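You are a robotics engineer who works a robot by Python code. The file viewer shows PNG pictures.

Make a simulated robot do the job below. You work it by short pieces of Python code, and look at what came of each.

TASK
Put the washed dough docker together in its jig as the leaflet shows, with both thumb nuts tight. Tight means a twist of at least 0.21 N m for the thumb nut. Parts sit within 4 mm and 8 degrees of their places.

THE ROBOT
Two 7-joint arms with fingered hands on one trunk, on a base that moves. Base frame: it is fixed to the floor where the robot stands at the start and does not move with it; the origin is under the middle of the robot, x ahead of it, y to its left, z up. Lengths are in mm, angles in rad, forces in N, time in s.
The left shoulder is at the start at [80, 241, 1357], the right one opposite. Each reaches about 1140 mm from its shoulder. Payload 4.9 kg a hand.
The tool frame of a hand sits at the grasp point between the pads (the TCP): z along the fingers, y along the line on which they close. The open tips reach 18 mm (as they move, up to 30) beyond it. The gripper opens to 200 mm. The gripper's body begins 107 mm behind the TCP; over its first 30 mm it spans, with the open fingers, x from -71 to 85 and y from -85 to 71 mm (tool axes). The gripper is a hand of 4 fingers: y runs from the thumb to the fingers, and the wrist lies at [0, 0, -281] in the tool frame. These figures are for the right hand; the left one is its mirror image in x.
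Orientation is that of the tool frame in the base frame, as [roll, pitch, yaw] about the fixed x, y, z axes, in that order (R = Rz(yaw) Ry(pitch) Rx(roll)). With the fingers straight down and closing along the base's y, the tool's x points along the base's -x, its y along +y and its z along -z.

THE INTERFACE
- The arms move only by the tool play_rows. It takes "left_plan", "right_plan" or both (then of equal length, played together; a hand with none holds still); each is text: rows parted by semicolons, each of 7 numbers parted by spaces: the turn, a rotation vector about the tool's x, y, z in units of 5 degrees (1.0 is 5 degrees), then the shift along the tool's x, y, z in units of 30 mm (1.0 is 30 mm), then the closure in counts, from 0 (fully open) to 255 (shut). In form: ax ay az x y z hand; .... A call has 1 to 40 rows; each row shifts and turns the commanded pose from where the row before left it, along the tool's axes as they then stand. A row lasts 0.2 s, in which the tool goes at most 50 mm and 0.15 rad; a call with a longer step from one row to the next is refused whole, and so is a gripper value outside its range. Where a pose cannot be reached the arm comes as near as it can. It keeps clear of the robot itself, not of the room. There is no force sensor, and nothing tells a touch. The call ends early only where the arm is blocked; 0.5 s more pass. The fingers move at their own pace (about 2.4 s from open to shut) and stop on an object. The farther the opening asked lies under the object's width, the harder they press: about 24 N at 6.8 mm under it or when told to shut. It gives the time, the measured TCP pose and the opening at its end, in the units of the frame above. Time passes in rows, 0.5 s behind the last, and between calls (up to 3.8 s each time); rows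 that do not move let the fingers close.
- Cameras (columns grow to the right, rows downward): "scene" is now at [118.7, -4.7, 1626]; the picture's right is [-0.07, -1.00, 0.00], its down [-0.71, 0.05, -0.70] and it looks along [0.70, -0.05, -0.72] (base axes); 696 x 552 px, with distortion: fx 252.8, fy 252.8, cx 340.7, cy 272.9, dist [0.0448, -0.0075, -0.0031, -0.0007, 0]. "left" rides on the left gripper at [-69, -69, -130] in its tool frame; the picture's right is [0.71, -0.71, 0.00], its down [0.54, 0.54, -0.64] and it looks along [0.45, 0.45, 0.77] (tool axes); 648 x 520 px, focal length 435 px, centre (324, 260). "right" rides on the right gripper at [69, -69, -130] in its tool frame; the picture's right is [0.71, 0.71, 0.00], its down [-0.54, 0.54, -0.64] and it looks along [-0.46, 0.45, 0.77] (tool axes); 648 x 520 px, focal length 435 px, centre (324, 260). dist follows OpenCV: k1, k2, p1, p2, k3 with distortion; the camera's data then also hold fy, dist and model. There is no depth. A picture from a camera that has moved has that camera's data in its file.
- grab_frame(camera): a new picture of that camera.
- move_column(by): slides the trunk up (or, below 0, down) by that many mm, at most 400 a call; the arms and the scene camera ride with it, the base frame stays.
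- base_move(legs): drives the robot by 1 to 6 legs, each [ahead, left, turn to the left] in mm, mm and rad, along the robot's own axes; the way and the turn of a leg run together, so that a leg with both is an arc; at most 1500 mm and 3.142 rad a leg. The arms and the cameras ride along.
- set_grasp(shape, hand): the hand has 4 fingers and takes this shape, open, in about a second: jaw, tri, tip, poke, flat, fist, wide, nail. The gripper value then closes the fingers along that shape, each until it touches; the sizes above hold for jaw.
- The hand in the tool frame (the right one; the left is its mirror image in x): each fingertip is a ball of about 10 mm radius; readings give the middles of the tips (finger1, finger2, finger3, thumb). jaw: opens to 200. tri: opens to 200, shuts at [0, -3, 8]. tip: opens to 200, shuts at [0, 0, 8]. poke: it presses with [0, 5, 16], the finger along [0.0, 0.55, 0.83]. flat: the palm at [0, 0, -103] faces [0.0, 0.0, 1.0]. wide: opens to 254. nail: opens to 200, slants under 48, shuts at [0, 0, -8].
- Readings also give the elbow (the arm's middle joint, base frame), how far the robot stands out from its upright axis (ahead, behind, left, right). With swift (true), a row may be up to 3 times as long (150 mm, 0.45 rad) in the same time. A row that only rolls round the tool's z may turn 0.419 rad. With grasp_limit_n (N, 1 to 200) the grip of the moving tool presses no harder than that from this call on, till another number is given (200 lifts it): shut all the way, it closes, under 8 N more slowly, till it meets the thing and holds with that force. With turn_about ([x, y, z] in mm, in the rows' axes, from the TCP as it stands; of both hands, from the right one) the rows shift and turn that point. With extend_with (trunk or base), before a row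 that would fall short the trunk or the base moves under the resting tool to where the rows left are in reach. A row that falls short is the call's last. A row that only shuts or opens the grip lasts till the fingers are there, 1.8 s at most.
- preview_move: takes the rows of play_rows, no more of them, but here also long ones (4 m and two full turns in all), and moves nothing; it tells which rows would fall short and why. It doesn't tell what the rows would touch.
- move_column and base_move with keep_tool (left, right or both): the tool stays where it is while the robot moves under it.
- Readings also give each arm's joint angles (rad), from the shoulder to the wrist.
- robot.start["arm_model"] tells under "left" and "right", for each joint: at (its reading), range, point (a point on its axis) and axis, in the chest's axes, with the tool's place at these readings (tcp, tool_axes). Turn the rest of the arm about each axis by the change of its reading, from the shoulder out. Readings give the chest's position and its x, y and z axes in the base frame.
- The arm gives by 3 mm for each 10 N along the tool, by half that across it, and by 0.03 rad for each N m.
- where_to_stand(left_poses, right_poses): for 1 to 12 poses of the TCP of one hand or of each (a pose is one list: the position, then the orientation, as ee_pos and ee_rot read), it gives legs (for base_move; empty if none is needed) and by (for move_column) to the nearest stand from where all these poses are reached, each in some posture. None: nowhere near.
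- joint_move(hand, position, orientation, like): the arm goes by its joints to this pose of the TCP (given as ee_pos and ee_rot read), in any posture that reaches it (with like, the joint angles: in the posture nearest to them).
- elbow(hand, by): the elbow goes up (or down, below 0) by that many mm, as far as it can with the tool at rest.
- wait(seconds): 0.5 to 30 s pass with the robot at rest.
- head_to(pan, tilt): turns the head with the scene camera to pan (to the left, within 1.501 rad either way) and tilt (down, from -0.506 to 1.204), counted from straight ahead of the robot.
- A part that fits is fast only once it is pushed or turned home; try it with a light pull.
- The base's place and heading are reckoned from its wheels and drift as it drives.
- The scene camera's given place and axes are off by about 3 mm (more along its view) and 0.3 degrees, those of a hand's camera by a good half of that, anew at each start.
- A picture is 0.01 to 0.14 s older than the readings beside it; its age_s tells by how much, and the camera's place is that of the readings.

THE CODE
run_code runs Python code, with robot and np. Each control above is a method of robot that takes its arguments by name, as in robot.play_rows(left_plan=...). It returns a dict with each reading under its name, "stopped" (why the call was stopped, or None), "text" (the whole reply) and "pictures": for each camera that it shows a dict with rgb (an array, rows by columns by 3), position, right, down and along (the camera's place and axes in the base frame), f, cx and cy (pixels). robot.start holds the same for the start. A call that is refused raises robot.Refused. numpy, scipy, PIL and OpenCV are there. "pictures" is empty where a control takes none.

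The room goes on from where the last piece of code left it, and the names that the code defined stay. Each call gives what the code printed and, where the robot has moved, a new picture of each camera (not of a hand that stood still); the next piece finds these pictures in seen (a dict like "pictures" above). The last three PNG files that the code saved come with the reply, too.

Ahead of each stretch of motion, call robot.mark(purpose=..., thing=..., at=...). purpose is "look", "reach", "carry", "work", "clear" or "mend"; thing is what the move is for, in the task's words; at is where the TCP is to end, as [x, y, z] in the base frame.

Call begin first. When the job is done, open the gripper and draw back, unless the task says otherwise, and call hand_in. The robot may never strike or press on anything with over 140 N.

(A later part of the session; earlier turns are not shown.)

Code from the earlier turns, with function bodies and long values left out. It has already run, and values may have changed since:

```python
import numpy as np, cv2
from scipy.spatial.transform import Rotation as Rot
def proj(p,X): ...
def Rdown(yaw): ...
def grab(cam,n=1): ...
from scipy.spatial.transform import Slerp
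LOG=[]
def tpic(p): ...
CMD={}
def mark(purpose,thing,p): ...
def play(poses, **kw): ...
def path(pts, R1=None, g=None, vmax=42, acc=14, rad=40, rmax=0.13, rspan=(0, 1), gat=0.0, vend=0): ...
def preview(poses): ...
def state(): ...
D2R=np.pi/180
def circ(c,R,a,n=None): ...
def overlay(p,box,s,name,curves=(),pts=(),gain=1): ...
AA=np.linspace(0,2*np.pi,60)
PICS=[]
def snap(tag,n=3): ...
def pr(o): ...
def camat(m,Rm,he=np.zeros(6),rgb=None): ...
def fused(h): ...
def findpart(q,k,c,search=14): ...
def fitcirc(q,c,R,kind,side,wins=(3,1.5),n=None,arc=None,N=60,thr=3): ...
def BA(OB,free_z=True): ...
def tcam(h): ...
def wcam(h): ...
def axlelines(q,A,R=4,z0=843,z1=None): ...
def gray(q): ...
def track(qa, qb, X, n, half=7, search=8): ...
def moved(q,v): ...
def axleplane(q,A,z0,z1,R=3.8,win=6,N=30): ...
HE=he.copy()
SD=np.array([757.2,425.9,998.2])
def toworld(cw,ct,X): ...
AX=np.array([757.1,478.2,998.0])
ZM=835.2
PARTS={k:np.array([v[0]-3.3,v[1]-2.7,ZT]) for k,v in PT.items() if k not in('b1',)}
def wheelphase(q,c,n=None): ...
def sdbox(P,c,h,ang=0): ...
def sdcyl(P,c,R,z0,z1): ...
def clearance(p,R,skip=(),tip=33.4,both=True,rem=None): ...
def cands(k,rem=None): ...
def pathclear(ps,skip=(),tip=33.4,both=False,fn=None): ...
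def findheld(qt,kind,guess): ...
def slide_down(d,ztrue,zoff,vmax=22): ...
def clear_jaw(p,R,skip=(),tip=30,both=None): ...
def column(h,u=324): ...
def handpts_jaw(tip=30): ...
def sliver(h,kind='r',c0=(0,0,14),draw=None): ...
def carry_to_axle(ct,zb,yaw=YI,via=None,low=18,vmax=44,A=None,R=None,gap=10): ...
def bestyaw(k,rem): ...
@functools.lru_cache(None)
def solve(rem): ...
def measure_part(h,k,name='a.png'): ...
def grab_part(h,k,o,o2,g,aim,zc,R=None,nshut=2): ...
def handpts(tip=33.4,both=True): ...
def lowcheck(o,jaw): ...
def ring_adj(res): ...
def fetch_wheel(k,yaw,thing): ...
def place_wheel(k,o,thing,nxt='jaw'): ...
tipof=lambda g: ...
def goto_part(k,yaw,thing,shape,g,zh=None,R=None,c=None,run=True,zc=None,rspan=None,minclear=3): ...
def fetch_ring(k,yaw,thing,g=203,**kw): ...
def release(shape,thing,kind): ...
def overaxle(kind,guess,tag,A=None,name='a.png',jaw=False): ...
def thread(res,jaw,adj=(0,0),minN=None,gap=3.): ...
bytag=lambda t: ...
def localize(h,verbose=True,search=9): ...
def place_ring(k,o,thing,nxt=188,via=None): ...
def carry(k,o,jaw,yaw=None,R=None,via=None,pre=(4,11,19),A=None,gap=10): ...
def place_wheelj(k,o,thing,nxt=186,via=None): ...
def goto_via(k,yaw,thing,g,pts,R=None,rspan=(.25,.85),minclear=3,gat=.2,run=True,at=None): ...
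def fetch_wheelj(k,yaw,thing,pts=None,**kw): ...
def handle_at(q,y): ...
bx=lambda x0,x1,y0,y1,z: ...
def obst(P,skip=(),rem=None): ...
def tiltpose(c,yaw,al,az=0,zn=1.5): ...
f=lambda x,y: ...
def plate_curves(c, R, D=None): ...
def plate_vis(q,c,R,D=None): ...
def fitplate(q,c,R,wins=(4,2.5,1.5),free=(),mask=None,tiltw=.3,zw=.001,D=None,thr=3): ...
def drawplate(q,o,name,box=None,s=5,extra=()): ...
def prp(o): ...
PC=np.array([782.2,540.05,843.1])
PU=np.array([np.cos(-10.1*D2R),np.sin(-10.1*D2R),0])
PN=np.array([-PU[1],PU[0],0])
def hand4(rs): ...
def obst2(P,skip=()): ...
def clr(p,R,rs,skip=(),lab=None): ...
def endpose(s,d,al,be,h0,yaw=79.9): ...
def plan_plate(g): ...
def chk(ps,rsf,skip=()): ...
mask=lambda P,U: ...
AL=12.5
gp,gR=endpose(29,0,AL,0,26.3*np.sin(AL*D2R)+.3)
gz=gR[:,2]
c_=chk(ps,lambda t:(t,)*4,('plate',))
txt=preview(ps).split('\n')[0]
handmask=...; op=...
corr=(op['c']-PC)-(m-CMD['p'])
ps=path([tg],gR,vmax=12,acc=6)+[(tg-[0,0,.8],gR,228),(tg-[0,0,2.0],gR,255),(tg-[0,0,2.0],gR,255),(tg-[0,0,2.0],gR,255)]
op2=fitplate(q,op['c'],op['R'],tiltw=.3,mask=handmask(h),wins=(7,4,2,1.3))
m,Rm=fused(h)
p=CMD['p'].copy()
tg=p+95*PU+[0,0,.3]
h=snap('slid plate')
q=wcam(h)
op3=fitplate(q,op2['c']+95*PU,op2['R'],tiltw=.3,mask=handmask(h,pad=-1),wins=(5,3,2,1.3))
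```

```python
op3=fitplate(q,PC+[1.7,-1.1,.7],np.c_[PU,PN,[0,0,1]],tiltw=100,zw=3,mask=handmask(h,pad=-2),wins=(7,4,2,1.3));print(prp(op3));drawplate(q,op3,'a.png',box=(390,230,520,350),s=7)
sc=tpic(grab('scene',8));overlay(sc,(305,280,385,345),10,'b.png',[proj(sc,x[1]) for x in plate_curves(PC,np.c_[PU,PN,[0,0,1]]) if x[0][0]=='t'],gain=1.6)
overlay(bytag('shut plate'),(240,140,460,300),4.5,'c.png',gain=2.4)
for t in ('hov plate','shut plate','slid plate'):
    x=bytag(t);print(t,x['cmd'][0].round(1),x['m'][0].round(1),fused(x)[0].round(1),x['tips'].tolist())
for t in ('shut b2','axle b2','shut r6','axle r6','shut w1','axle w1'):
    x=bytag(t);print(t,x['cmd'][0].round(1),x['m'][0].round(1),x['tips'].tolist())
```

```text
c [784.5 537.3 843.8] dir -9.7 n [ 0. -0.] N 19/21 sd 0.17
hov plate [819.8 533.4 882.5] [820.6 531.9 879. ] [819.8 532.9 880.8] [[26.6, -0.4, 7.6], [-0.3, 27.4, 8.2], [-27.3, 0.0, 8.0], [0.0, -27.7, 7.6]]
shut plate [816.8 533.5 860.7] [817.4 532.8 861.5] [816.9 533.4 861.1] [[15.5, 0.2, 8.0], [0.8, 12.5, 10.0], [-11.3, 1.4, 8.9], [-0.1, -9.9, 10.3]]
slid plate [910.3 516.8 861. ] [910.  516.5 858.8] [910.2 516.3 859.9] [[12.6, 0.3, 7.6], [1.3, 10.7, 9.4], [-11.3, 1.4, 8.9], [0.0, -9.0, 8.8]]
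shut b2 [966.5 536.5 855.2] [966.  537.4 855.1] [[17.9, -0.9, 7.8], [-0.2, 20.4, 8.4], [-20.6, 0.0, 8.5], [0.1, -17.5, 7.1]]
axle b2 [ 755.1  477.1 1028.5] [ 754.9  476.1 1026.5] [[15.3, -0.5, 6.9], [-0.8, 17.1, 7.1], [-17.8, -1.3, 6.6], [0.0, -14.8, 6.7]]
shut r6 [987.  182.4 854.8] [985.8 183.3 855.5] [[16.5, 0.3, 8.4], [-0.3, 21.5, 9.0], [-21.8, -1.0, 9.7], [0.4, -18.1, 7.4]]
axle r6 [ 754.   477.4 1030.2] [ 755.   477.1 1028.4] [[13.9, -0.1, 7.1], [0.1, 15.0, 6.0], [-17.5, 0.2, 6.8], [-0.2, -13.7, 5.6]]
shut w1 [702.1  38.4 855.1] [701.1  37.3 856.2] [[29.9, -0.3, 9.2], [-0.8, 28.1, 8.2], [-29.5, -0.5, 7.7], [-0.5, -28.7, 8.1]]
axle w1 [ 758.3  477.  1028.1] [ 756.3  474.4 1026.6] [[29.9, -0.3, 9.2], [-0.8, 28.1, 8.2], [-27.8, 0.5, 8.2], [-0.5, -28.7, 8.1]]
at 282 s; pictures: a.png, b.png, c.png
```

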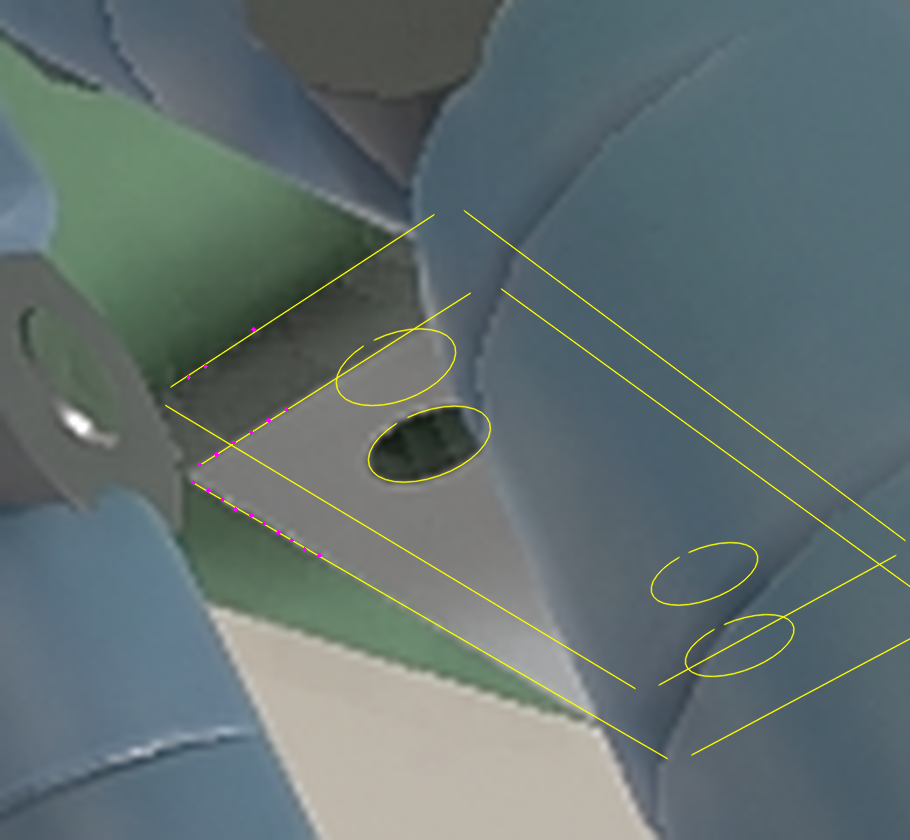

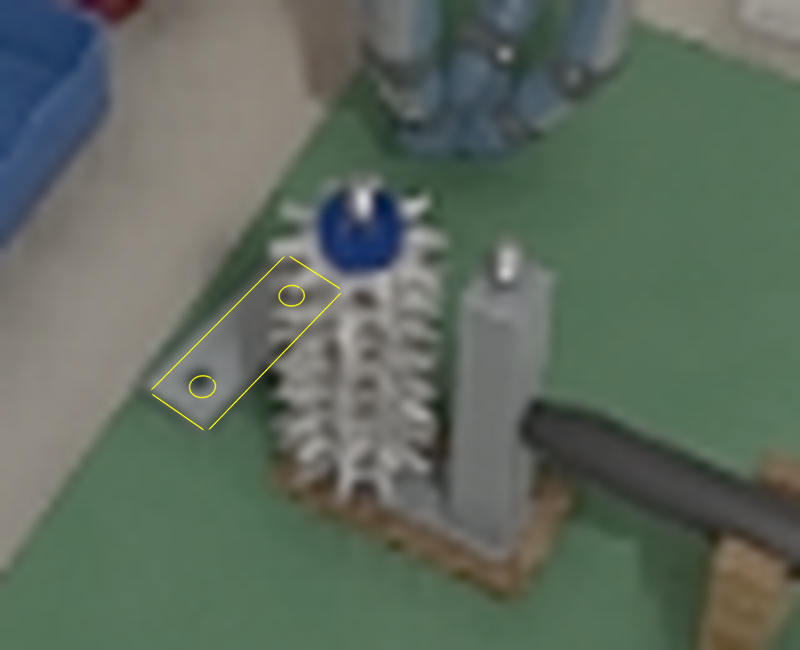

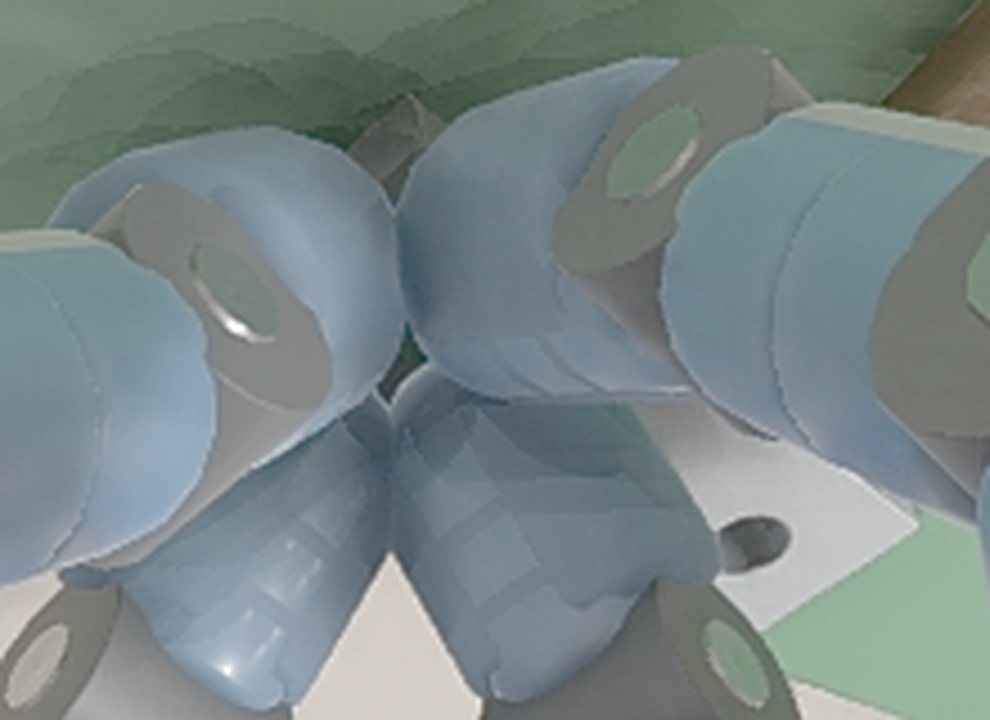

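```python
print([ (j['at'],j['range']) for j in (robot.start['arm_model']['right']['joints'] if isinstance(robot.start['arm_model']['right'],dict) and 'joints' in robot.start['arm_model']['right'] else [])] or robot.start['arm_model']['right'])
for x in PICS[:19]: print(x['tag'],x['tips'].tolist())
p=CMD['p']
for yaw in (165,170,175,180,185,190):
    gp_,gR_=endpose(30,3,4,2.5,1.6,yaw=yaw)
    ps=path([p+[0,0,60],gp_-gR_[:,2]*60,gp_],gR_,rspan=(0,.9),rmax=.148)
    print(yaw,len(ps),preview(ps).split('\n')[0][:300])
```

```text
{'at': [-0.26005, 1.44566, 1.23395, 2.42688, -1.74254, -1.8874, 2.53998], 'range': [[-1.8675, 1.8675], [-1.15192, 2.16421], [-2.56563, 2.56563], [0.03491, 2.56563], [-2.86234, 2.86234], [-2.00713, 2.00713], [-3.00197, 3.00197]], 'point': [[72.8, -241.5, 110.7], [73.4, -241.5, 0.4], [202.1, -207.3, -15.7], [514.0, -164.7, -39.6], [477.5, -289.5, 7.8], [325.7, -509.5, 93.8], [326.3, -509.4, 23.8]], 'axis': [[0.0049, 0.0004, -1.0], [0.2571, -0.9664, 0.0009], [0.9594, 0.2551, -0.12], [-0.0243, -0.3493, -0.9367], [-0.5405, -0.7836, 0.3062], [-0.8244, 0.5659, -0.0071], [0.0089, 0.0004, -1.0]], 'slides': [False, False, False, False, False, False, False], 'tcp': [328.2, -509.4, -186.9], 'tool_axes': [[-1.0, 0.0, -0.0089], [-0.0001, 1.0, 0.0004], [0.0089, 0.0004, -1.0]]}
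Traceback (most recent call last):
  File "code111", line 2, in <module>
    for x in PICS[:19]: print(x['tag'],x['tips'].tolist())
                                       ~^^^^^^^^
KeyError: 'tips'
at 282 s; pictures: none, as the robot has not moved
```

```python
for x in LOG[:26]: print(x['r']['time'],x['r']['right_shape'],x['r']['right_finger_gap'],x['p'].round(1),(x['m']-x['p']).round(1),x['r']['right_fingertips'])
p=CMD['p']
for yaw in (165,170,175,180,185,190):
    gp_,gR_=endpose(30,3,4,2.5,1.6,yaw=yaw)
    ps=path([p+[0,0,60],gp_-gR_[:,2]*60,gp_],gR_,rspan=(0,.9),rmax=.148)
    print(yaw,len(ps),preview(ps).split('\n')[0][:300])
```

```text
22.4 nail 47.3 [638.5 294.6 930. ] [-1.2 -0.1  0.6] [[142.1, 0.1, -10.9], [0.5, 30.7, -9.2], [-143.0, -0.1, -11.3], [0.1, -35.9, -1.9]]
24.6 nail 39.7 [636.5 290.3 853. ] [-1.   1.2  0.1] [[143.4, 0.0, -10.5], [0.5, 29.7, -7.8], [-143.3, 0.3, -10.4], [-0.2, -29.4, -8.3]]
26.3 nail 39.7 [637. 191. 868.] [-0.3  0.3 -1. ] [[143.4, 0.0, -10.5], [0.5, 29.7, -7.8], [-143.3, 0.3, -10.4], [-0.2, -29.4, -8.3]]
27.7 nail 39.7 [638.6 191.8 837. ] [ 0.7 -0.4 -1.4] [[143.4, 0.0, -10.5], [0.5, 29.7, -7.8], [-143.3, 0.3, -10.4], [-0.2, -29.4, -8.3]]
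29.2 nail 24.3 [638.6 191.8 835.5] [ 0.9 -2.5 -0.3] [[131.9, 0.3, -2.1], [-0.2, 21.6, -8.0], [-136.1, 0.4, -4.9], [0.2, -21.8, -8.0]]
30.4 nail 24.1 [638.6 191.8 865.5] [ 0.2 -0.1 -0.7] [[128.7, -0.1, 0.1], [-0.2, 21.6, -8.0], [-127.0, 0.3, 1.3], [0.2, -21.8, -8.0]]
33.1 nail 23.5 [ 750.  400. 1040.] [0.2 2.8 0.3] [[128.7, -0.1, 0.1], [-0.2, 21.6, -8.0], [-127.0, 0.3, 1.3], [0.0, -20.8, -8.2]]
34.4 nail 23.5 [ 757.8  476.  1011. ] [ 0.5  2.4 -1. ] [[128.7, -0.1, 0.1], [-0.2, 21.6, -8.0], [-127.0, 0.3, 1.3], [0.0, -20.8, -8.2]]
35.9 nail 23.5 [757.3 473.3 980. ] [ 0.8  1.5 -1.9] [[128.7, -0.1, 0.1], [-0.2, 21.6, -8.0], [-127.0, 0.3, 1.3], [0.0, -20.8, -8.2]]
37.5 nail 23.5 [757.6 473.7 923. ] [ 1.1  1.3 -0.6] [[128.7, -0.1, 0.1], [-0.2, 21.6, -8.0], [-127.0, 0.3, 1.3], [0.0, -20.8, -8.2]]
39.0 nail 47.3 [757.6 473.7 923. ] [ 1.2  1.1 -0.5] [[143.5, 0.1, -10.4], [-0.9, 33.6, -8.7], [-142.2, 0.4, -9.5], [0.6, -33.3, -8.3]]
43.5 nail 47.3 [954.2  84.4 872. ] [-0.1  1.5 -0.2] [[144.1, -0.4, -11.1], [-0.9, 33.6, -8.7], [-145.3, 0.3, -14.1], [0.6, -33.3, -8.3]]
45.0 nail 47.3 [951.6  83.3 835.3] [-0.1 -0.1  0.3] [[144.1, -0.4, -11.1], [-0.9, 33.6, -8.7], [-145.3, 0.3, -14.1], [0.6, -33.3, -8.3]]
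46.3 nail 29.5 [952.2  83.6 832.5] [0.1 0.4 4.5] [[142.9, -0.4, -10.8], [0.2, 28.8, -5.1], [-145.3, 0.3, -14.1], [-0.5, -27.8, -4.7]]
47.6 nail 27.2 [952.2  83.6 862.5] [ 0.2 -1.4 -0.5] [[142.9, -0.4, -10.8], [0.0, 39.8, -2.7], [-145.3, 0.3, -14.1], [-0.4, -13.2, -5.0]]
52.6 nail 25.0 [ 744.4  466.7 1012.9] [ 0.6  0.5 -4.5] [[122.5, 0.2, 5.2], [-0.6, 41.3, -2.9], [-120.9, -0.2, 2.8], [0.4, -11.4, -4.4]]
54.6 nail 25.2 [744.6 466.7 929.4] [ 0.5  1.2 -0.2] [[122.5, 0.2, 5.2], [-0.6, 41.3, -2.9], [-120.9, -0.2, 2.8], [0.4, -11.4, -4.4]]
60.0 jaw 42.7 [876.9 100.5 888. ] [ 0.   0.3 -2.4] [[30.7, -0.1, 8.2], [-0.3, 30.3, 8.4], [-30.1, -0.2, 8.1], [0.4, -30.8, 8.7]]
62.8 jaw 17.2 [874.8  99.6 854. ] [-0.5 -0.2  1.5] [[14.9, -0.3, 7.1], [-0.4, 15.9, 6.4], [-16.7, -1.9, 6.9], [-0.1, -14.1, 6.3]]
63.8 jaw 16.5 [874.8  99.6 874. ] [ 0.4  0.7 -1. ] [[14.9, -1.3, 6.5], [-0.4, 15.1, 6.6], [-17.1, -1.3, 7.2], [-0.1, -14.1, 6.3]]
69.4 jaw 16.5 [ 757.4  477.4 1031.2] [ 0.6 -0.1 -3.2] [[14.9, -1.3, 6.5], [-0.4, 15.1, 6.6], [-17.1, -1.3, 7.2], [-0.1, -14.1, 6.3]]
71.1 jaw 16.5 [ 756.3  478.3 1004.2] [ 0.4  0.2 -1.9] [[14.9, -1.3, 6.5], [-0.4, 15.1, 6.6], [-17.1, -1.3, 7.2], [-0.1, -14.1, 6.3]]
72.5 jaw 16.5 [756.3 478.3 925. ] [ 0.9 -0.6 -2.3] [[14.9, -1.3, 6.5], [0.8, 14.9, 6.8], [-17.1, -1.3, 7.2], [-0.1, -14.1, 6.3]]
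78.2 nail 47.8 [867.2  -1.6 872. ] [-0.2 -0.1 -0.1] [[146.5, -0.1, -13.0], [0.0, 33.2, -7.3], [-145.6, 0.5, -13.2], [-0.1, -33.0, -8.1]]
80.6 nail 33.5 [867.2  -1.8 835.3] [-0.3 -1.2  1.7] [[140.1, 0.1, -8.2], [0.0, 29.3, -6.0], [-139.7, -0.1, -8.5], [0.3, -26.2, -7.6]]
81.6 nail 33.9 [867.2  -1.8 857.3] [ 1.3 -0.3 -0.1] [[120.5, 0.3, 4.1], [0.0, 29.3, -6.0], [-121.2, 0.8, 3.4], [0.3, -26.2, -7.6]]
165 14 every row is in reach
170 15 every row is in reach
175 16 every row is in reach
180 16 right hand would fall short: row 14 (row 14: joint 7 at its end (1 is at the shoulder); short by 12.0 mm and 0.052 rad; another posture of the arm reaches the last pose; with extend_with the robot looks for a place from which the rows are in reach)
185 17 right hand would fall short: row 14, 15 (row 14: joint 7 at its end (1 is at the shoulder); short by 12.0 mm and 0.122 rad; another posture of the arm reaches the last pose; with extend_with the robot looks for a place from which the rows are in reach)
190 18 right hand would fall short: row 14, 15, 18 (row 14: joint 7 at its end (1 is at the shoulder); short by 9.0 mm and 0.105 rad; another posture of the arm reaches the last pose; with extend_with the robot looks for a place from which the rows are in reach)
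at 282 s; pictures: scene
```

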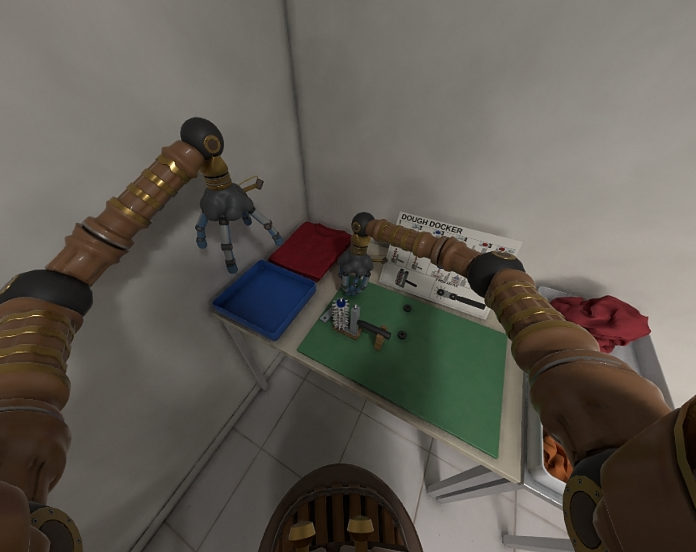

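```python
def hand_tip(tip):
    H=hand4((110,tip,110,tip));H=H[~((np.abs(H[:,1])<1e-6)&(H[:,4]==0))];out=[]
    for s in(1,-1):
        for J_ in([(145,-11,11),(124,-33,12),(95,-67,15),(52,-120,19)],):
            for (r0_,z0,w0),(r1_,z1,w1) in zip(J_[:-1],J_[1:]):
                for t in np.linspace(0,1,6):out.append((s*(r0_+(r1_-r0_)*t),0,z0+(z1-z0)*t,w0+(w1-w0)*t,3))
    return np.r_[H,np.array(out)]
def clrH(p,R,H,skip=(),lab=None):
    if lab is not None:H=H[H[:,4]==lab]
    P=np.array(p)+H[:,:3]@R.T;D=obst2(P,skip)
    if lab==3:D['mat']=P[:,2]-ZM
    k=min(D,key=lambda k:(D[k]-H[:,3]).min());return round(float((D[k]-H[:,3]).min()),1),k
def chkH(ps,Hf,skip=(),g0=None):
    best=(999,);p0=CMD['p'];tip=tipof(CMD['g'] if g0 is None else g0)
    for i,(p,R,g) in enumerate(ps):
        tip+=np.clip(tipof(g)-tip,-8.3,8.3)
        for t in(.5,1):
            x=clrH(p0+(p-p0)*t,R,Hf(tip),skip)
            if x[0]<best[0]:best=x+(i,)
        p0=p
    return best
for s,d,al,be,yaw in [(32,3,6,2,170),(33,3,6.5,2,170),(33,3,6,1.5,173),(32,2,7,1.5,172),(33,2,6.5,2,172)]:
    p,R=endpose(s,d,al,be,.5,yaw=yaw);H=hand_tip(31)
    print(s,d,al,be,yaw,p.round(1),[clrH(p,R,H,(),l) for l in(1,2,3)],clrH(p,R,H,('plate',),0))
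gp,gR=endpose(32.5,2.5,6.5,2,.5,yaw=171);gz=gR[:,2]
_,R1=endpose(32.5,2.5,6.5,2,.5,yaw=150)
W1=np.array([880,525,915.])
ps=path([CMD['p']+[3,0,22],W1],R1,rad=25,rspan=(.08,1),rmax=.148);print(len(ps),chk(ps,lambda t:(t,)*4),preview(ps).split('\n')[0])
print('open',[clrH(W1,R1,hand_tip(t)) for t in(30,70,110)],clr(W1,R1,(70,)*4),clr(W1,R1,(110,)*4))
ps2=ps+[];sv=dict(CMD);CMD.update(p=W1,R=R1,g=0)
ps2=path([gp-gz*50+8*PU,gp-gz*18],gR,g=202,rad=25,rspan=(0,.7),vmax=12,acc=5);print(len(ps2),chkH(ps2,hand_tip,('plate',)))
CMD.update(sv)
ps3=[(gp,gR,202)]
for yaw in (171,165,160,155):
    _,R2=endpose(32.5,2.5,6.5,2,.5,yaw=yaw)
    print(yaw,preview([ps[-1],ps2[-1],(gp,gR,202),(gp+45*PU,Slerp([0,1],Rot.from_matrix([gR,R2]))(.5).as_matrix(),255),(gp+90*PU,R2,255)]).split('\n')[0][:200])
```

```text
32 3 6 2 170 [816.4 537.7 855.9] [(7.5, 'stack'), (29.9, 'stack'), (5.4, 'mat')] (9.3, 'stack')
33 3 6.5 2 170 [817.6 537.5 855.9] [(8.7, 'stack'), (31.3, 'stack'), (4.2, 'mat')] (10.9, 'stack')
33 3 6 1.5 173 [817.4 537.4 855.9] [(6.8, 'stack'), (29.6, 'stack'), (5.3, 'mat')] (13.5, 'stack')
32 2 7 1.5 172 [816.6 536.5 855.8] [(7.2, 'stack'), (29.9, 'stack'), (2.8, 'mat')] (12.2, 'stack')
33 2 6.5 2 172 [817.4 536.5 855.9] [(7.9, 'stack'), (30.7, 'stack'), (4.0, 'mat')] (12.9, 'stack')
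12 (49.2, 'cloth', 0) every row is in reach
open [(50.4, 'leaflet'), (44.3, 'cloth'), (18.1, 'tray')] (44.3, 'cloth') (18.1, 'tray')
9 (13.2, 'stack', 8)
171 right hand would fall short: row 4, 5 (row 4: joint 7 at its end (1 is at the shoulder); short by 26.0 mm and 0.0 rad; another posture of the arm reaches the last pose; with extend_with the robot look
165 right hand would fall short: row 5 (row 5: joint 7 at its end (1 is at the shoulder); short by 46.0 mm and 0.052 rad; another posture of the arm reaches the last pose; with extend_with the robot looks
160 every row is in reach
155 every row is in reach
at 282 s; pictures: scene
```

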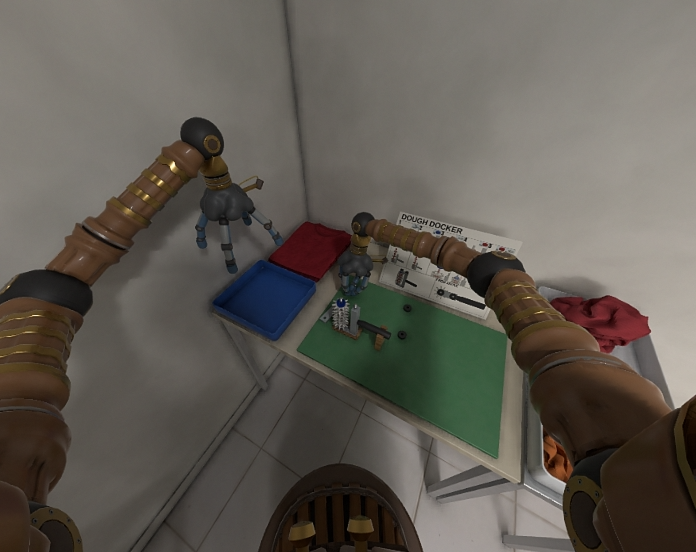

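```python
EP=dict(s=32.5,d=2.5,al=6,be=1.5,h0=.3)
gp,gR=endpose(yaw=169,**EP);gz=gR[:,2];_,R1=endpose(yaw=150,**EP)
mark('mend','end plate',gp)
ps=path([CMD['p']+[3,0,22],W1],R1,rad=25,rspan=(.08,1),rmax=.148)
r=play(ps)
if not r['stopped']:
    r=robot.set_grasp(shape='tip',hand='right');CMD['r']=r;CMD['g']=0;state()
    ps2=path([gp-gz*50+8*PU,gp-gz*18],gR,g=202,rad=25,rspan=(0,.7),vmax=11,acc=5);c_=chkH(ps2,hand_tip,('plate',));txt=preview(ps2).split('\n')[0];print(len(ps2),c_,txt)
    if c_[0]>6 and txt.startswith('every'):
        r=play(ps2);state();h=snap('hov plate2');q=wcam(h)
        op=fitplate(q,PC,np.c_[PU,PN,[0,0,1]],tiltw=100,mask=handmask(h),wins=(8,5,2,1.3));print(prp(op));drawplate(q,op,'a.png',s=4)
```

```text
t 284.6 stop None pos [881.6 524.5 912.7] err [ 1.6 -0.5 -2.3] yaw 149.9 roterr [ 0.16  0.07 -0.07] gap 0.1
tips [[137.9, 0.1, -5.6], [0.4, 103.4, 10.7], [-136.9, -0.3, -6.3], [0.6, -103.5, 11.1]] q [0.431, 1.347, -1.641, 1.349, 1.471, -1.466, -2.705] chest [278.3, 83.6, 1353.8]
10 (10.5, 'stack', 9) every row is in reach
t 288.1 stop None pos [819.4 537.6 870.2] err [ 0.7  0.5 -3.4] yaw 169.0 roterr [-0.37  0.11  0.04] gap 49.0
tips [[143.4, 0.2, -11.2], [0.8, 32.2, 7.8], [-146.3, 0.6, -13.2], [0.0, -36.8, 8.5]] q [0.4, 1.297, -1.695, 1.424, 1.421, -1.417, -2.92] chest [277.9, 83.8, 1355.3]
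c [783.47 539.14 844.2 ] dir -10.3 n [ 0. -0.] N 230/236 sd 0.18
at 288 s; pictures: scene, right, a.png
```

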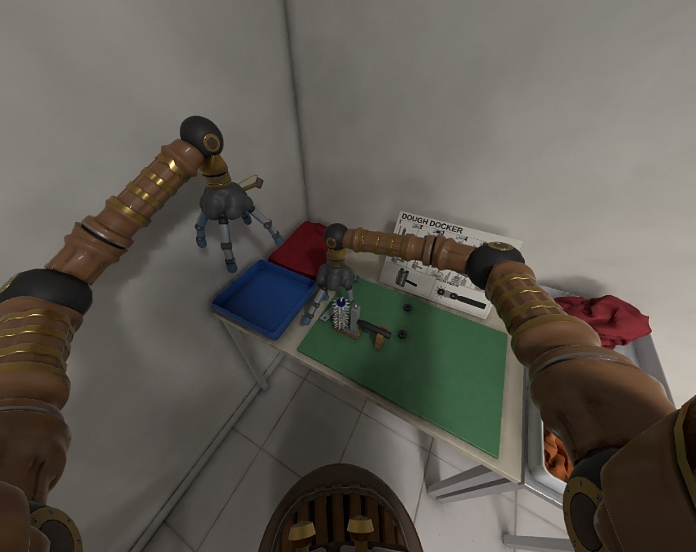

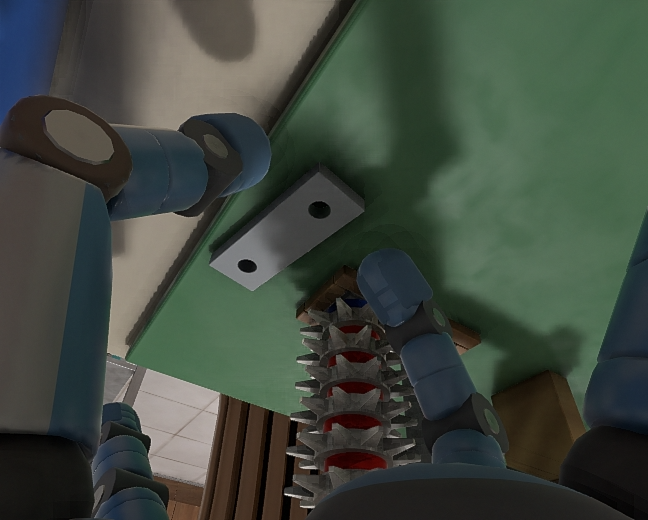

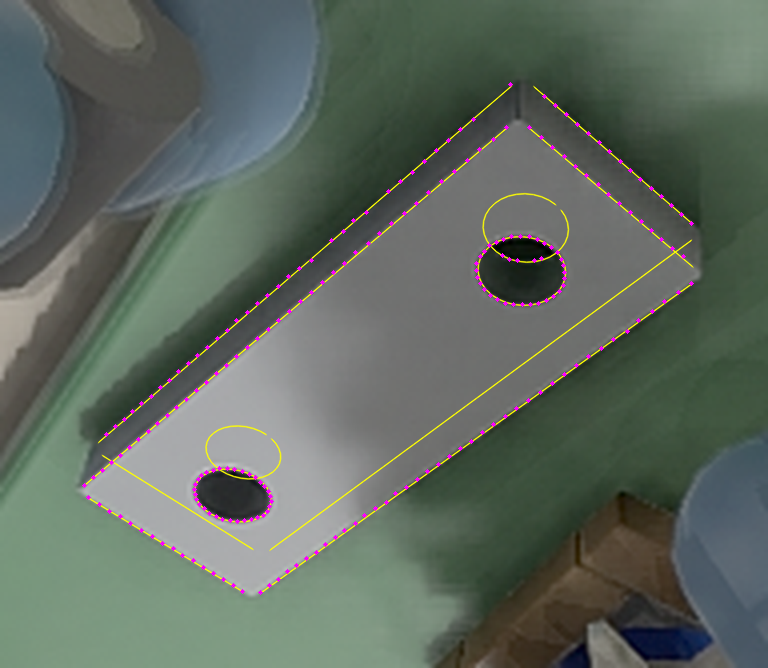

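```python
m,Rm=fused(h);corr=(op['c']-PC)-(m-CMD['p']);print('corr',corr)
EP.update(d=1.7,s=32);gp,gR=endpose(yaw=169,**EP)
tg=gp+corr-[0,0,2.0];print(tg,clrH(gp-[0,0,1],gR,hand_tip(28),('plate',)))
ps=path([tg],gR,g=208,vmax=9,acc=5)+[(tg,gR,255)]
r=play(ps,grasp_limit_n=6);state();h=snap('shut plate2');q=wcam(h)
op2=fitplate(q,op['c'],op['R'],tiltw=.3,mask=handmask(h),wins=(7,4,2,1.3));print(prp(op2));drawplate(q,op2,'a.png',s=4)
m,Rm=fused(h);print('plate in tool',((op2['c']-m)@Rm).round(1),'hole B',((op2['c']+26*op2['R'][:,0]-m)@Rm).round(1))
```

```text
corr [ 0.92 -1.08  2.56]
[817.11 535.19 856.24] (5.1, 'stack')
t 290.8 stop None pos [819.6 533.9 855.3] err [ 2.4 -1.3 -0.9] yaw 169.1 roterr [-0.31  0.1   0.09] gap 16.6
tips [[134.2, 0.6, -3.7], [-1.2, 15.9, 6.6], [-132.1, -0.5, -2.7], [-0.4, -13.5, 5.6]] q [0.403, 1.276, -1.705, 1.417, 1.401, -1.403, -2.927] chest [277.4, 83.6, 1355.4]
c [784.2  541.78 843.51] dir -10.5 n [-0.1 -0.8] N 63/65 sd 0.14
plate in tool [-33.2  -1.1  15.8] hole B [-7.3 -1.2 13.1]
at 291 s; pictures: scene, right, a.png
```

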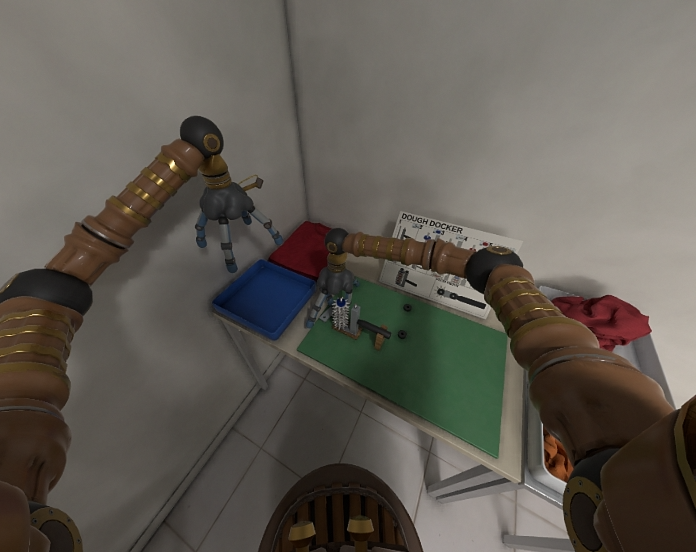

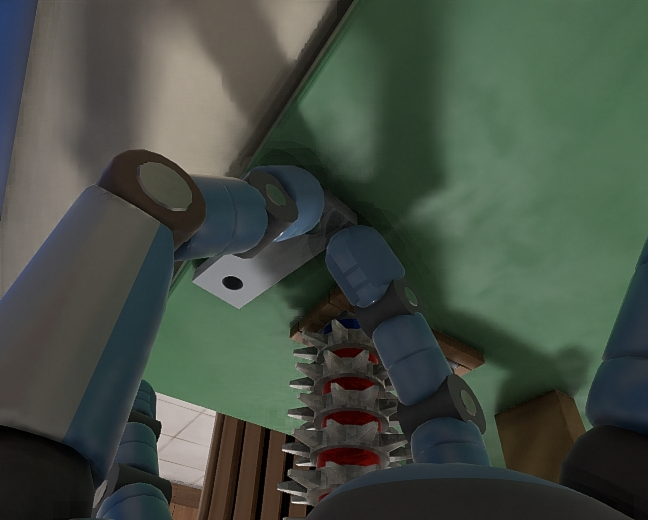

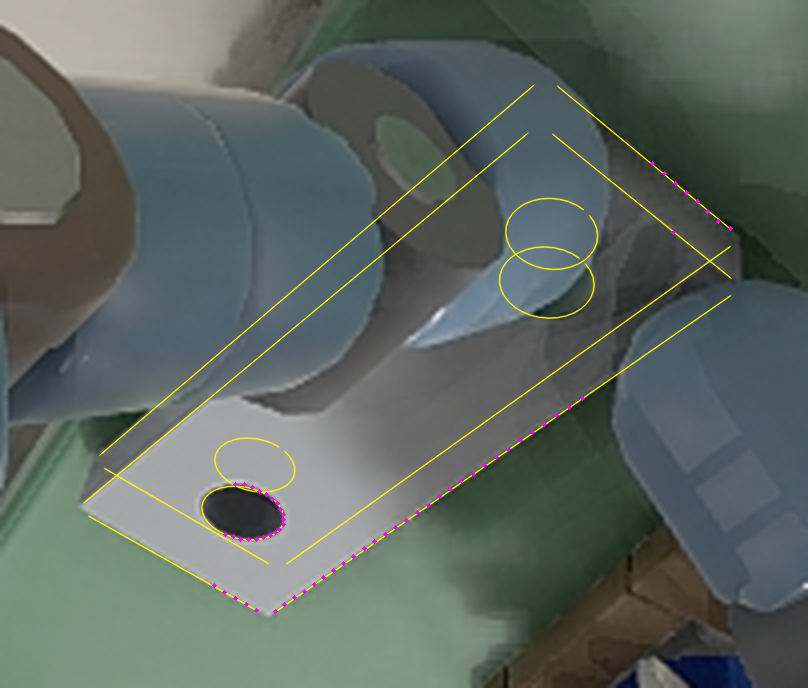

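```python
p=CMD['p'].copy();_,R2=endpose(yaw=156,**EP)
tg=p+np.array([90,-22,1.0]);mark('work','end plate',tg)
ps=path([p+[45,-7,1.0],tg],R2,vmax=13,acc=4,rad=40);txt=preview(ps).split('\n')[0];print(len(ps),txt)
if txt.startswith('every'):
    Pt=(op2['c']-m)@Rm;Rt_=Rm.T@op2['R']
    r=play(ps);state();h=snap('slid plate2');q=wcam(h);m,Rm=fused(h)
    best=None
    for da in(0,3,6,9,12):
        Rg=Rot.from_euler('z',(-23.5+da)*D2R).as_matrix();cg=m+Rm@np.array([0,-1.1,12.5])-33*Rg[:,0];cg[2]=843.7
        try:x=fitplate(q,cg,Rg,tiltw=.5,zw=.3,mask=handmask(h),wins=(7,4,2,1.3))
        except Exception as e:continue
        if best is None or x['N']>best['N']:best=x
    op3=best;print(prp(op3));drawplate(q,op3,'a.png',s=4)
```

```text
11 every row is in reach
t 293.3 stop None pos [907.2 514.5 857.4] err [0.1 1.3 0.2] yaw 156.0 roterr [-0.4  -0.78 -0.  ] gap 17.2
tips [[111.3, -0.8, 8.4], [-1.1, 13.6, 6.7], [-116.0, -0.4, 7.5], [0.4, -15.4, 5.6]] q [0.419, 1.288, -1.676, 1.239, 1.422, -1.408, -2.897] chest [275.8, 83.4, 1355.1]
c [875.62 528.64 843.88] dir -23.6 n [0.7 2. ] N 72/73 sd 0.15
at 293 s; pictures: scene, right, a.png
```

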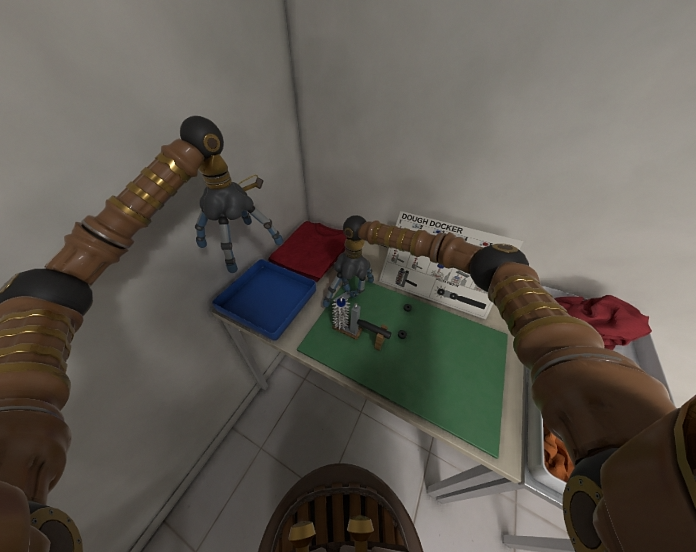

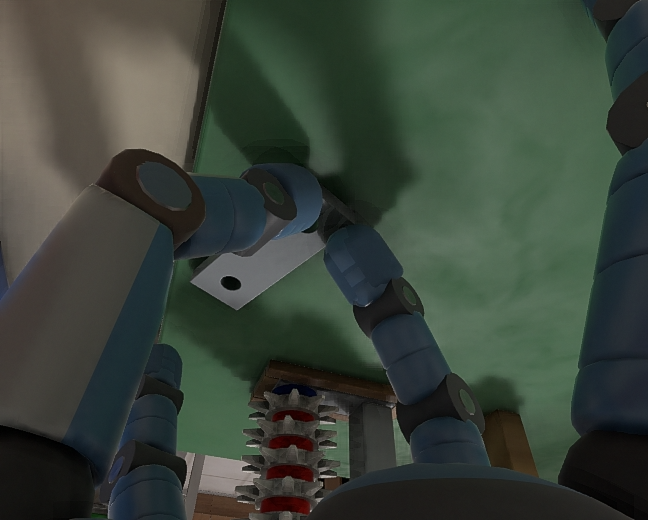

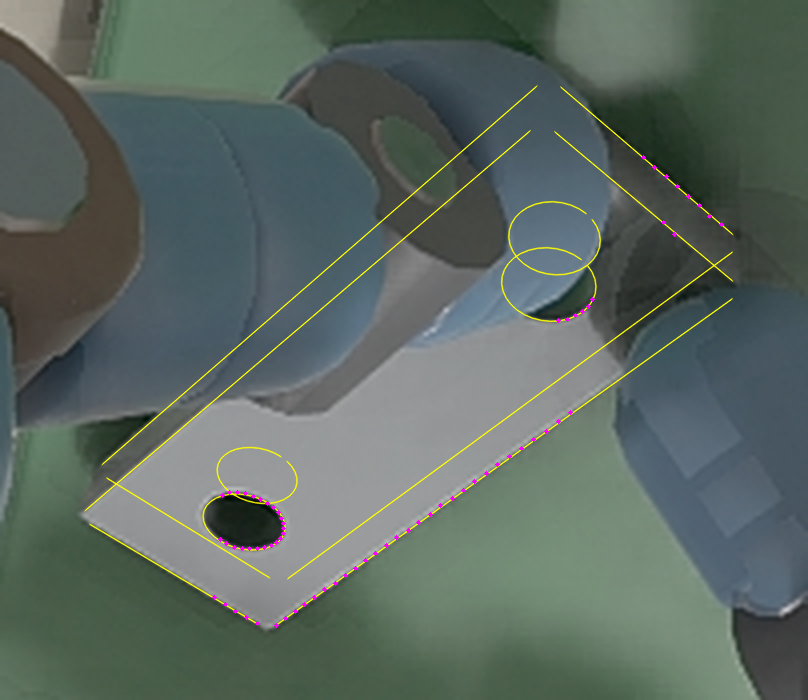

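```python
op3=fitplate(q,op3['c'],Rot.from_euler('z',-23.6*D2R).as_matrix(),tiltw=100,mask=handmask(h),wins=(2,1.3));print(prp(op3))
m,Rm=fused(h);c=op3['c']-(m-CMD['p'])*[1,1,0];yw=np.arctan2(op3['R'][1,0],op3['R'][0,0])+np.pi
PARTS['pA']=op3['c']-26*op3['R'][:,0];PARTS['pB']=op3['c']+26*op3['R'][:,0]
R3=Rdown(yw);tg=np.array([c[0]+.4,c[1],855.4]);p=CMD['p'].copy();print(tg,np.degrees(yw),clrH(tg,R3,hand_tip(29),('plate',)))
ps=[(p,CMD['R'],206)]+path([p+[-3,1.3,5],tg+[3,-1.3,6],tg],R3,g=206,vmax=11,acc=5,rad=8,rspan=(.1,.8))
txt=preview(ps).split('\n')[0];print(len(ps),txt)
if txt.startswith('every'):
    mark('reach','end plate',tg)
    r=play(ps);state();h=snap('mid plate');q=wcam(h);m,Rm=fused(h)
    op4=fitplate(q,op3['c'],op3['R'],tiltw=100,mask=handmask(h),wins=(6,4,2,1.3));print(prp(op4));drawplate(q,op4,'a.png',s=4)
    print('plate in tool',((op4['c']-m)@Rm).round(1))
```

```text
c [875.4  528.46 843.88] dir -23.6 n [0. 0.] N 64/75 sd 0.22
[875.93 527.99 855.4 ] 156.3955844636867 (34.7, 'leaflet')
7 every row is in reach
t 295.7 stop None pos [877.5 526.6 853.2] err [ 1.6 -1.4 -2.2] yaw 156.1 roterr [-0.19  0.21 -0.25] gap 38.1
tips [[144.9, -0.1, -12.2], [-0.2, 28.1, 8.2], [-144.1, -0.8, -11.3], [-0.7, -28.9, 7.9]] q [0.417, 1.297, -1.724, 1.368, 1.326, -1.368, -2.744] chest [277.8, 84.4, 1358.1]
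c [874.44 528.45 844.32] dir -23.1 n [ 0. -0.] N 224/233 sd 0.21
plate in tool [-2.6  0.1  9.9]
at 296 s; pictures: scene, right, a.png
```

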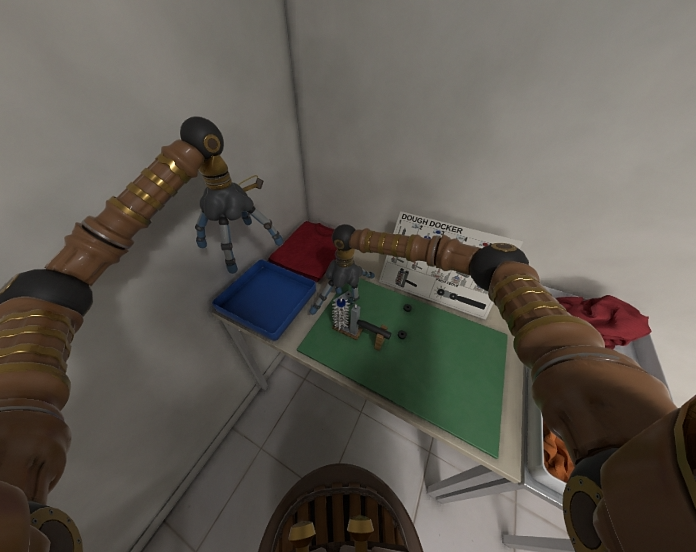

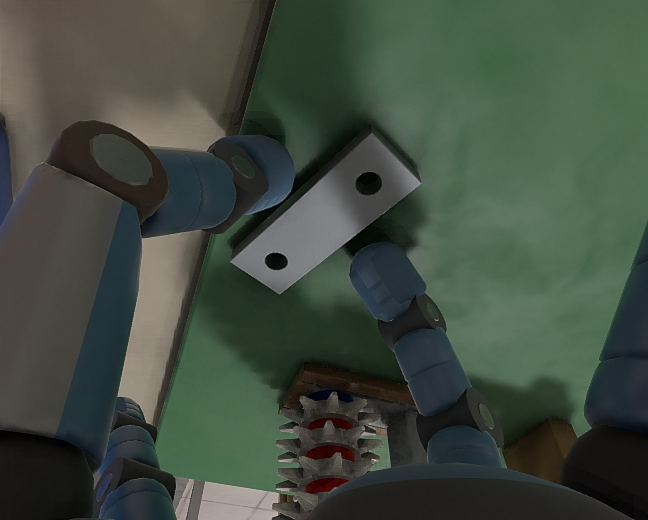

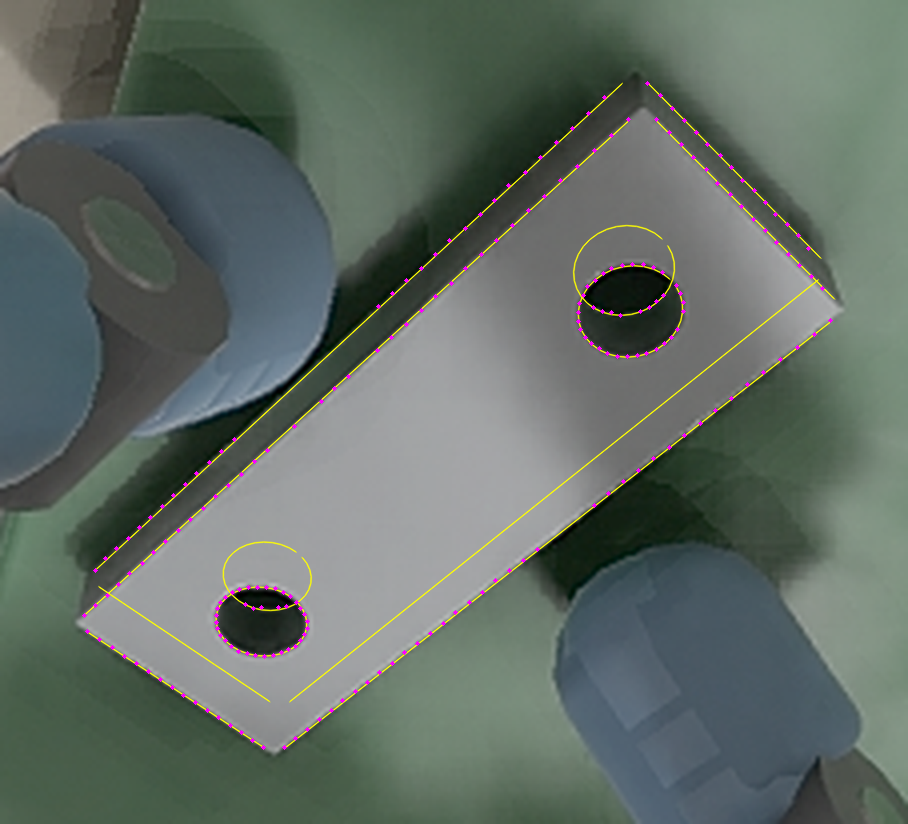

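```python
R=CMD['R'];p=CMD['p']+R@np.array([-2.2,0,0])+[0,0,.3]
r=play([(p,R,208),(p,R,255)],grasp_limit_n=7);state();h=snap('shut plate3')
def platetool(h,g,name=None,pad=1.,wins=(6,4,2,1.3)):
    qt=tcam(h);o=fitplate(qt,g['c'],g['R'],tiltw=.2,mask=handmask(h,pad=pad),wins=wins);print('tool',prp(o))
    if name:drawplate(qt,o,name,s=4)
    return o
m,Rm=fused(h);pt=platetool(h,dict(c=np.array([-.4,0,11.]),R=Rm.T@op4['R']),'a.png')
tp_=h['tips'];sep=tp_[1,1]-tp_[3,1];print('sep',sep)
if 26.5<sep<48 and pt['c'][2]<14:
    mark('carry','end plate',(757,452,998))
    r=play([(p+[0,0,z],R,255) for z in(4,11,19,25)]);state();h=snap('lift plate');pt=platetool(h,pt,'b.png')
```

```text
t 297.4 stop None pos [875.  527.5 855.7] err [ 1.1 -1.4  0. ] yaw 156.1 roterr [-0.19  0.21 -0.25] gap 17.2
tips [[134.2, 0.4, -4.0], [0.0, 17.5, 7.2], [-133.2, -0.3, -1.4], [0.0, -12.9, 5.4]] q [0.415, 1.299, -1.723, 1.375, 1.326, -1.372, -2.738] chest [276.2, 82.7, 1358.0]
tool c [ 0.14  0.52 12.36] dir -0.9 n [-0.2  0.6] N 171/180 sd 0.19
sep 30.4
t 298.7 stop None pos [875.5 527.6 876.7] err [ 1.6 -1.3 -4. ] yaw 156.1 roterr [-0.09  0.16 -0.25] gap 17.1
tips [[118.7, 0.4, 5.2], [-0.4, 15.7, 6.1], [-127.6, -0.5, 0.7], [1.0, -13.9, 7.7]] q [0.426, 1.319, -1.702, 1.405, 1.339, -1.401, -2.726] chest [276.4, 83.1, 1357.2]
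tool c [ 0.03 -0.82 12.68] dir -0.4 n [-0.2 -1.1] N 150/180 sd 0.22
at 299 s; pictures: scene, right, a.png, b.png
```

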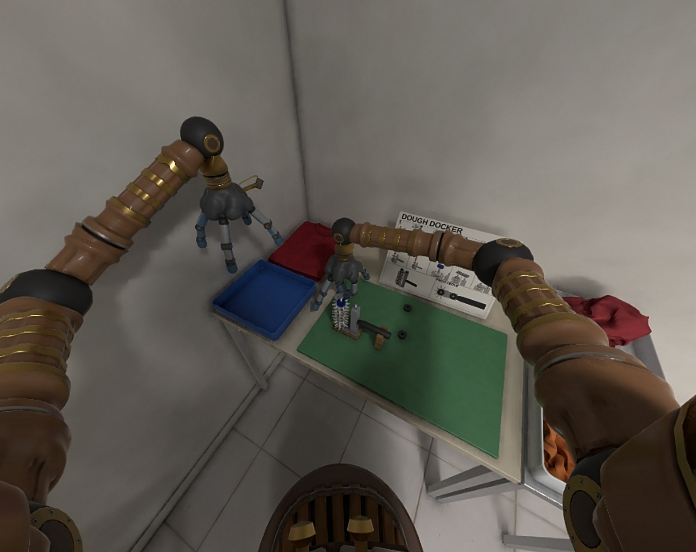

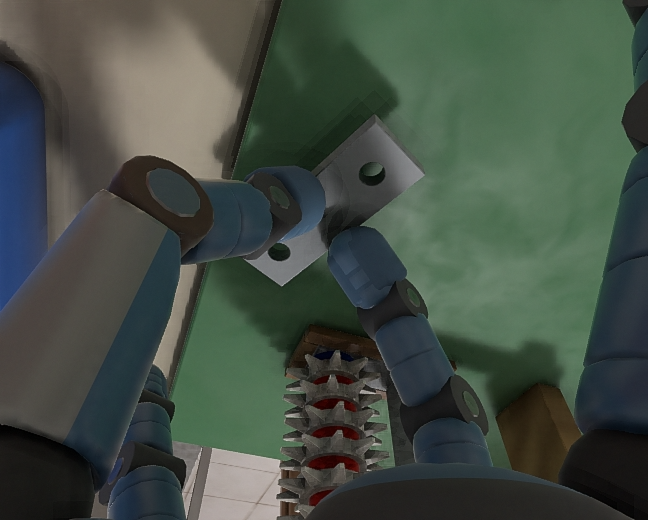

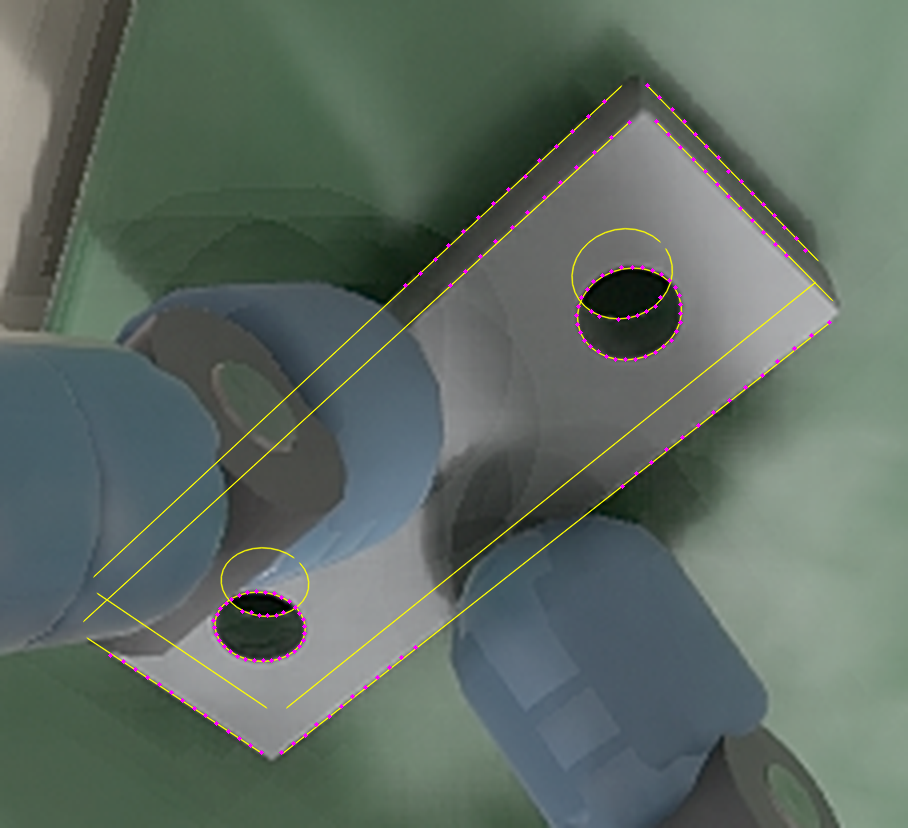

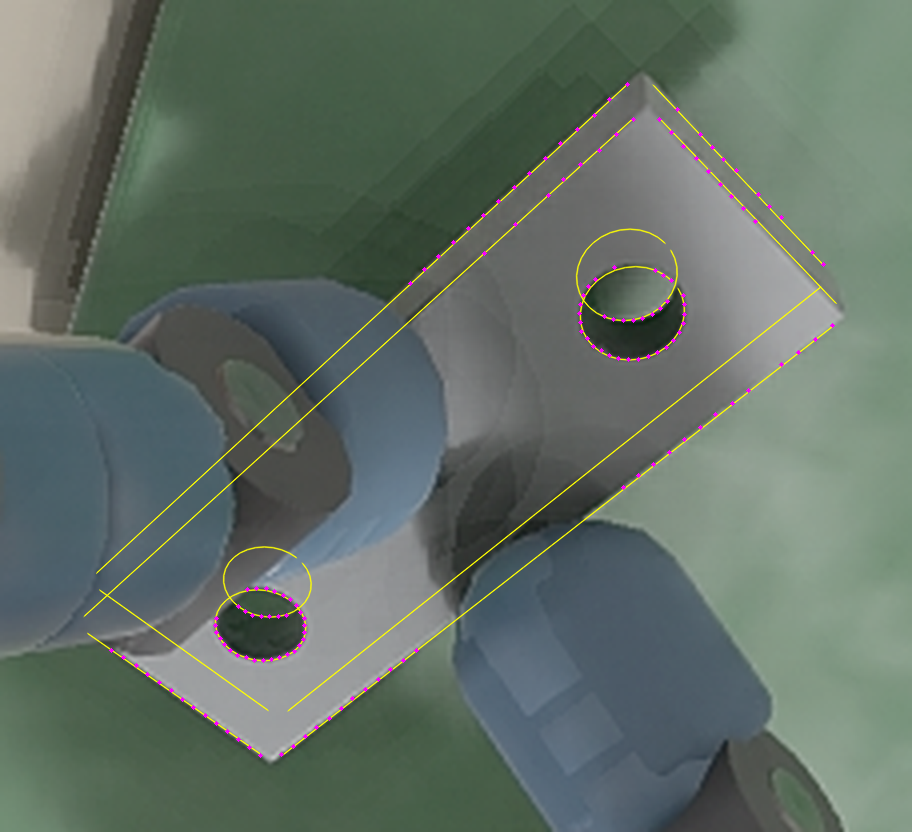

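```python
def simview(p,R,h,name):
    q=camat(np.array(p,float),R,HE,h['rgb'])
    ex=axlelines(q,AX,z0=977)+axlelines(q,SD,z0=978)+[proj(q,circ(AX*[1,1,0]+[0,0,977],15,AA))]
    for z in(978,850): ex.append(proj(q,[(745.7,414.5,z),(768,414.5,z),(768,437,z),(745.7,437,z),(745.7,414.5,z)]))
    ex.append(proj(q,[(733,403,842),(781,403,842),(781,503,842),(733,503,842),(733,403,842)]))
    overlay(q,(170,30,500,300),3,name,ex,gain=1.5)
MID=(AX+SD)/2;RP=Rdown(89.7*D2R)
simview(MID+[0,0,20.3+45],RP,h,'a.png');simview(MID+[0,0,20.3+30]+[-8,0,0],RP,h,'b.png');simview(MID+[0,0,20.3+7],RP,h,'c.png')
```

```text
at 299 s; pictures: a.png, b.png, c.png
```

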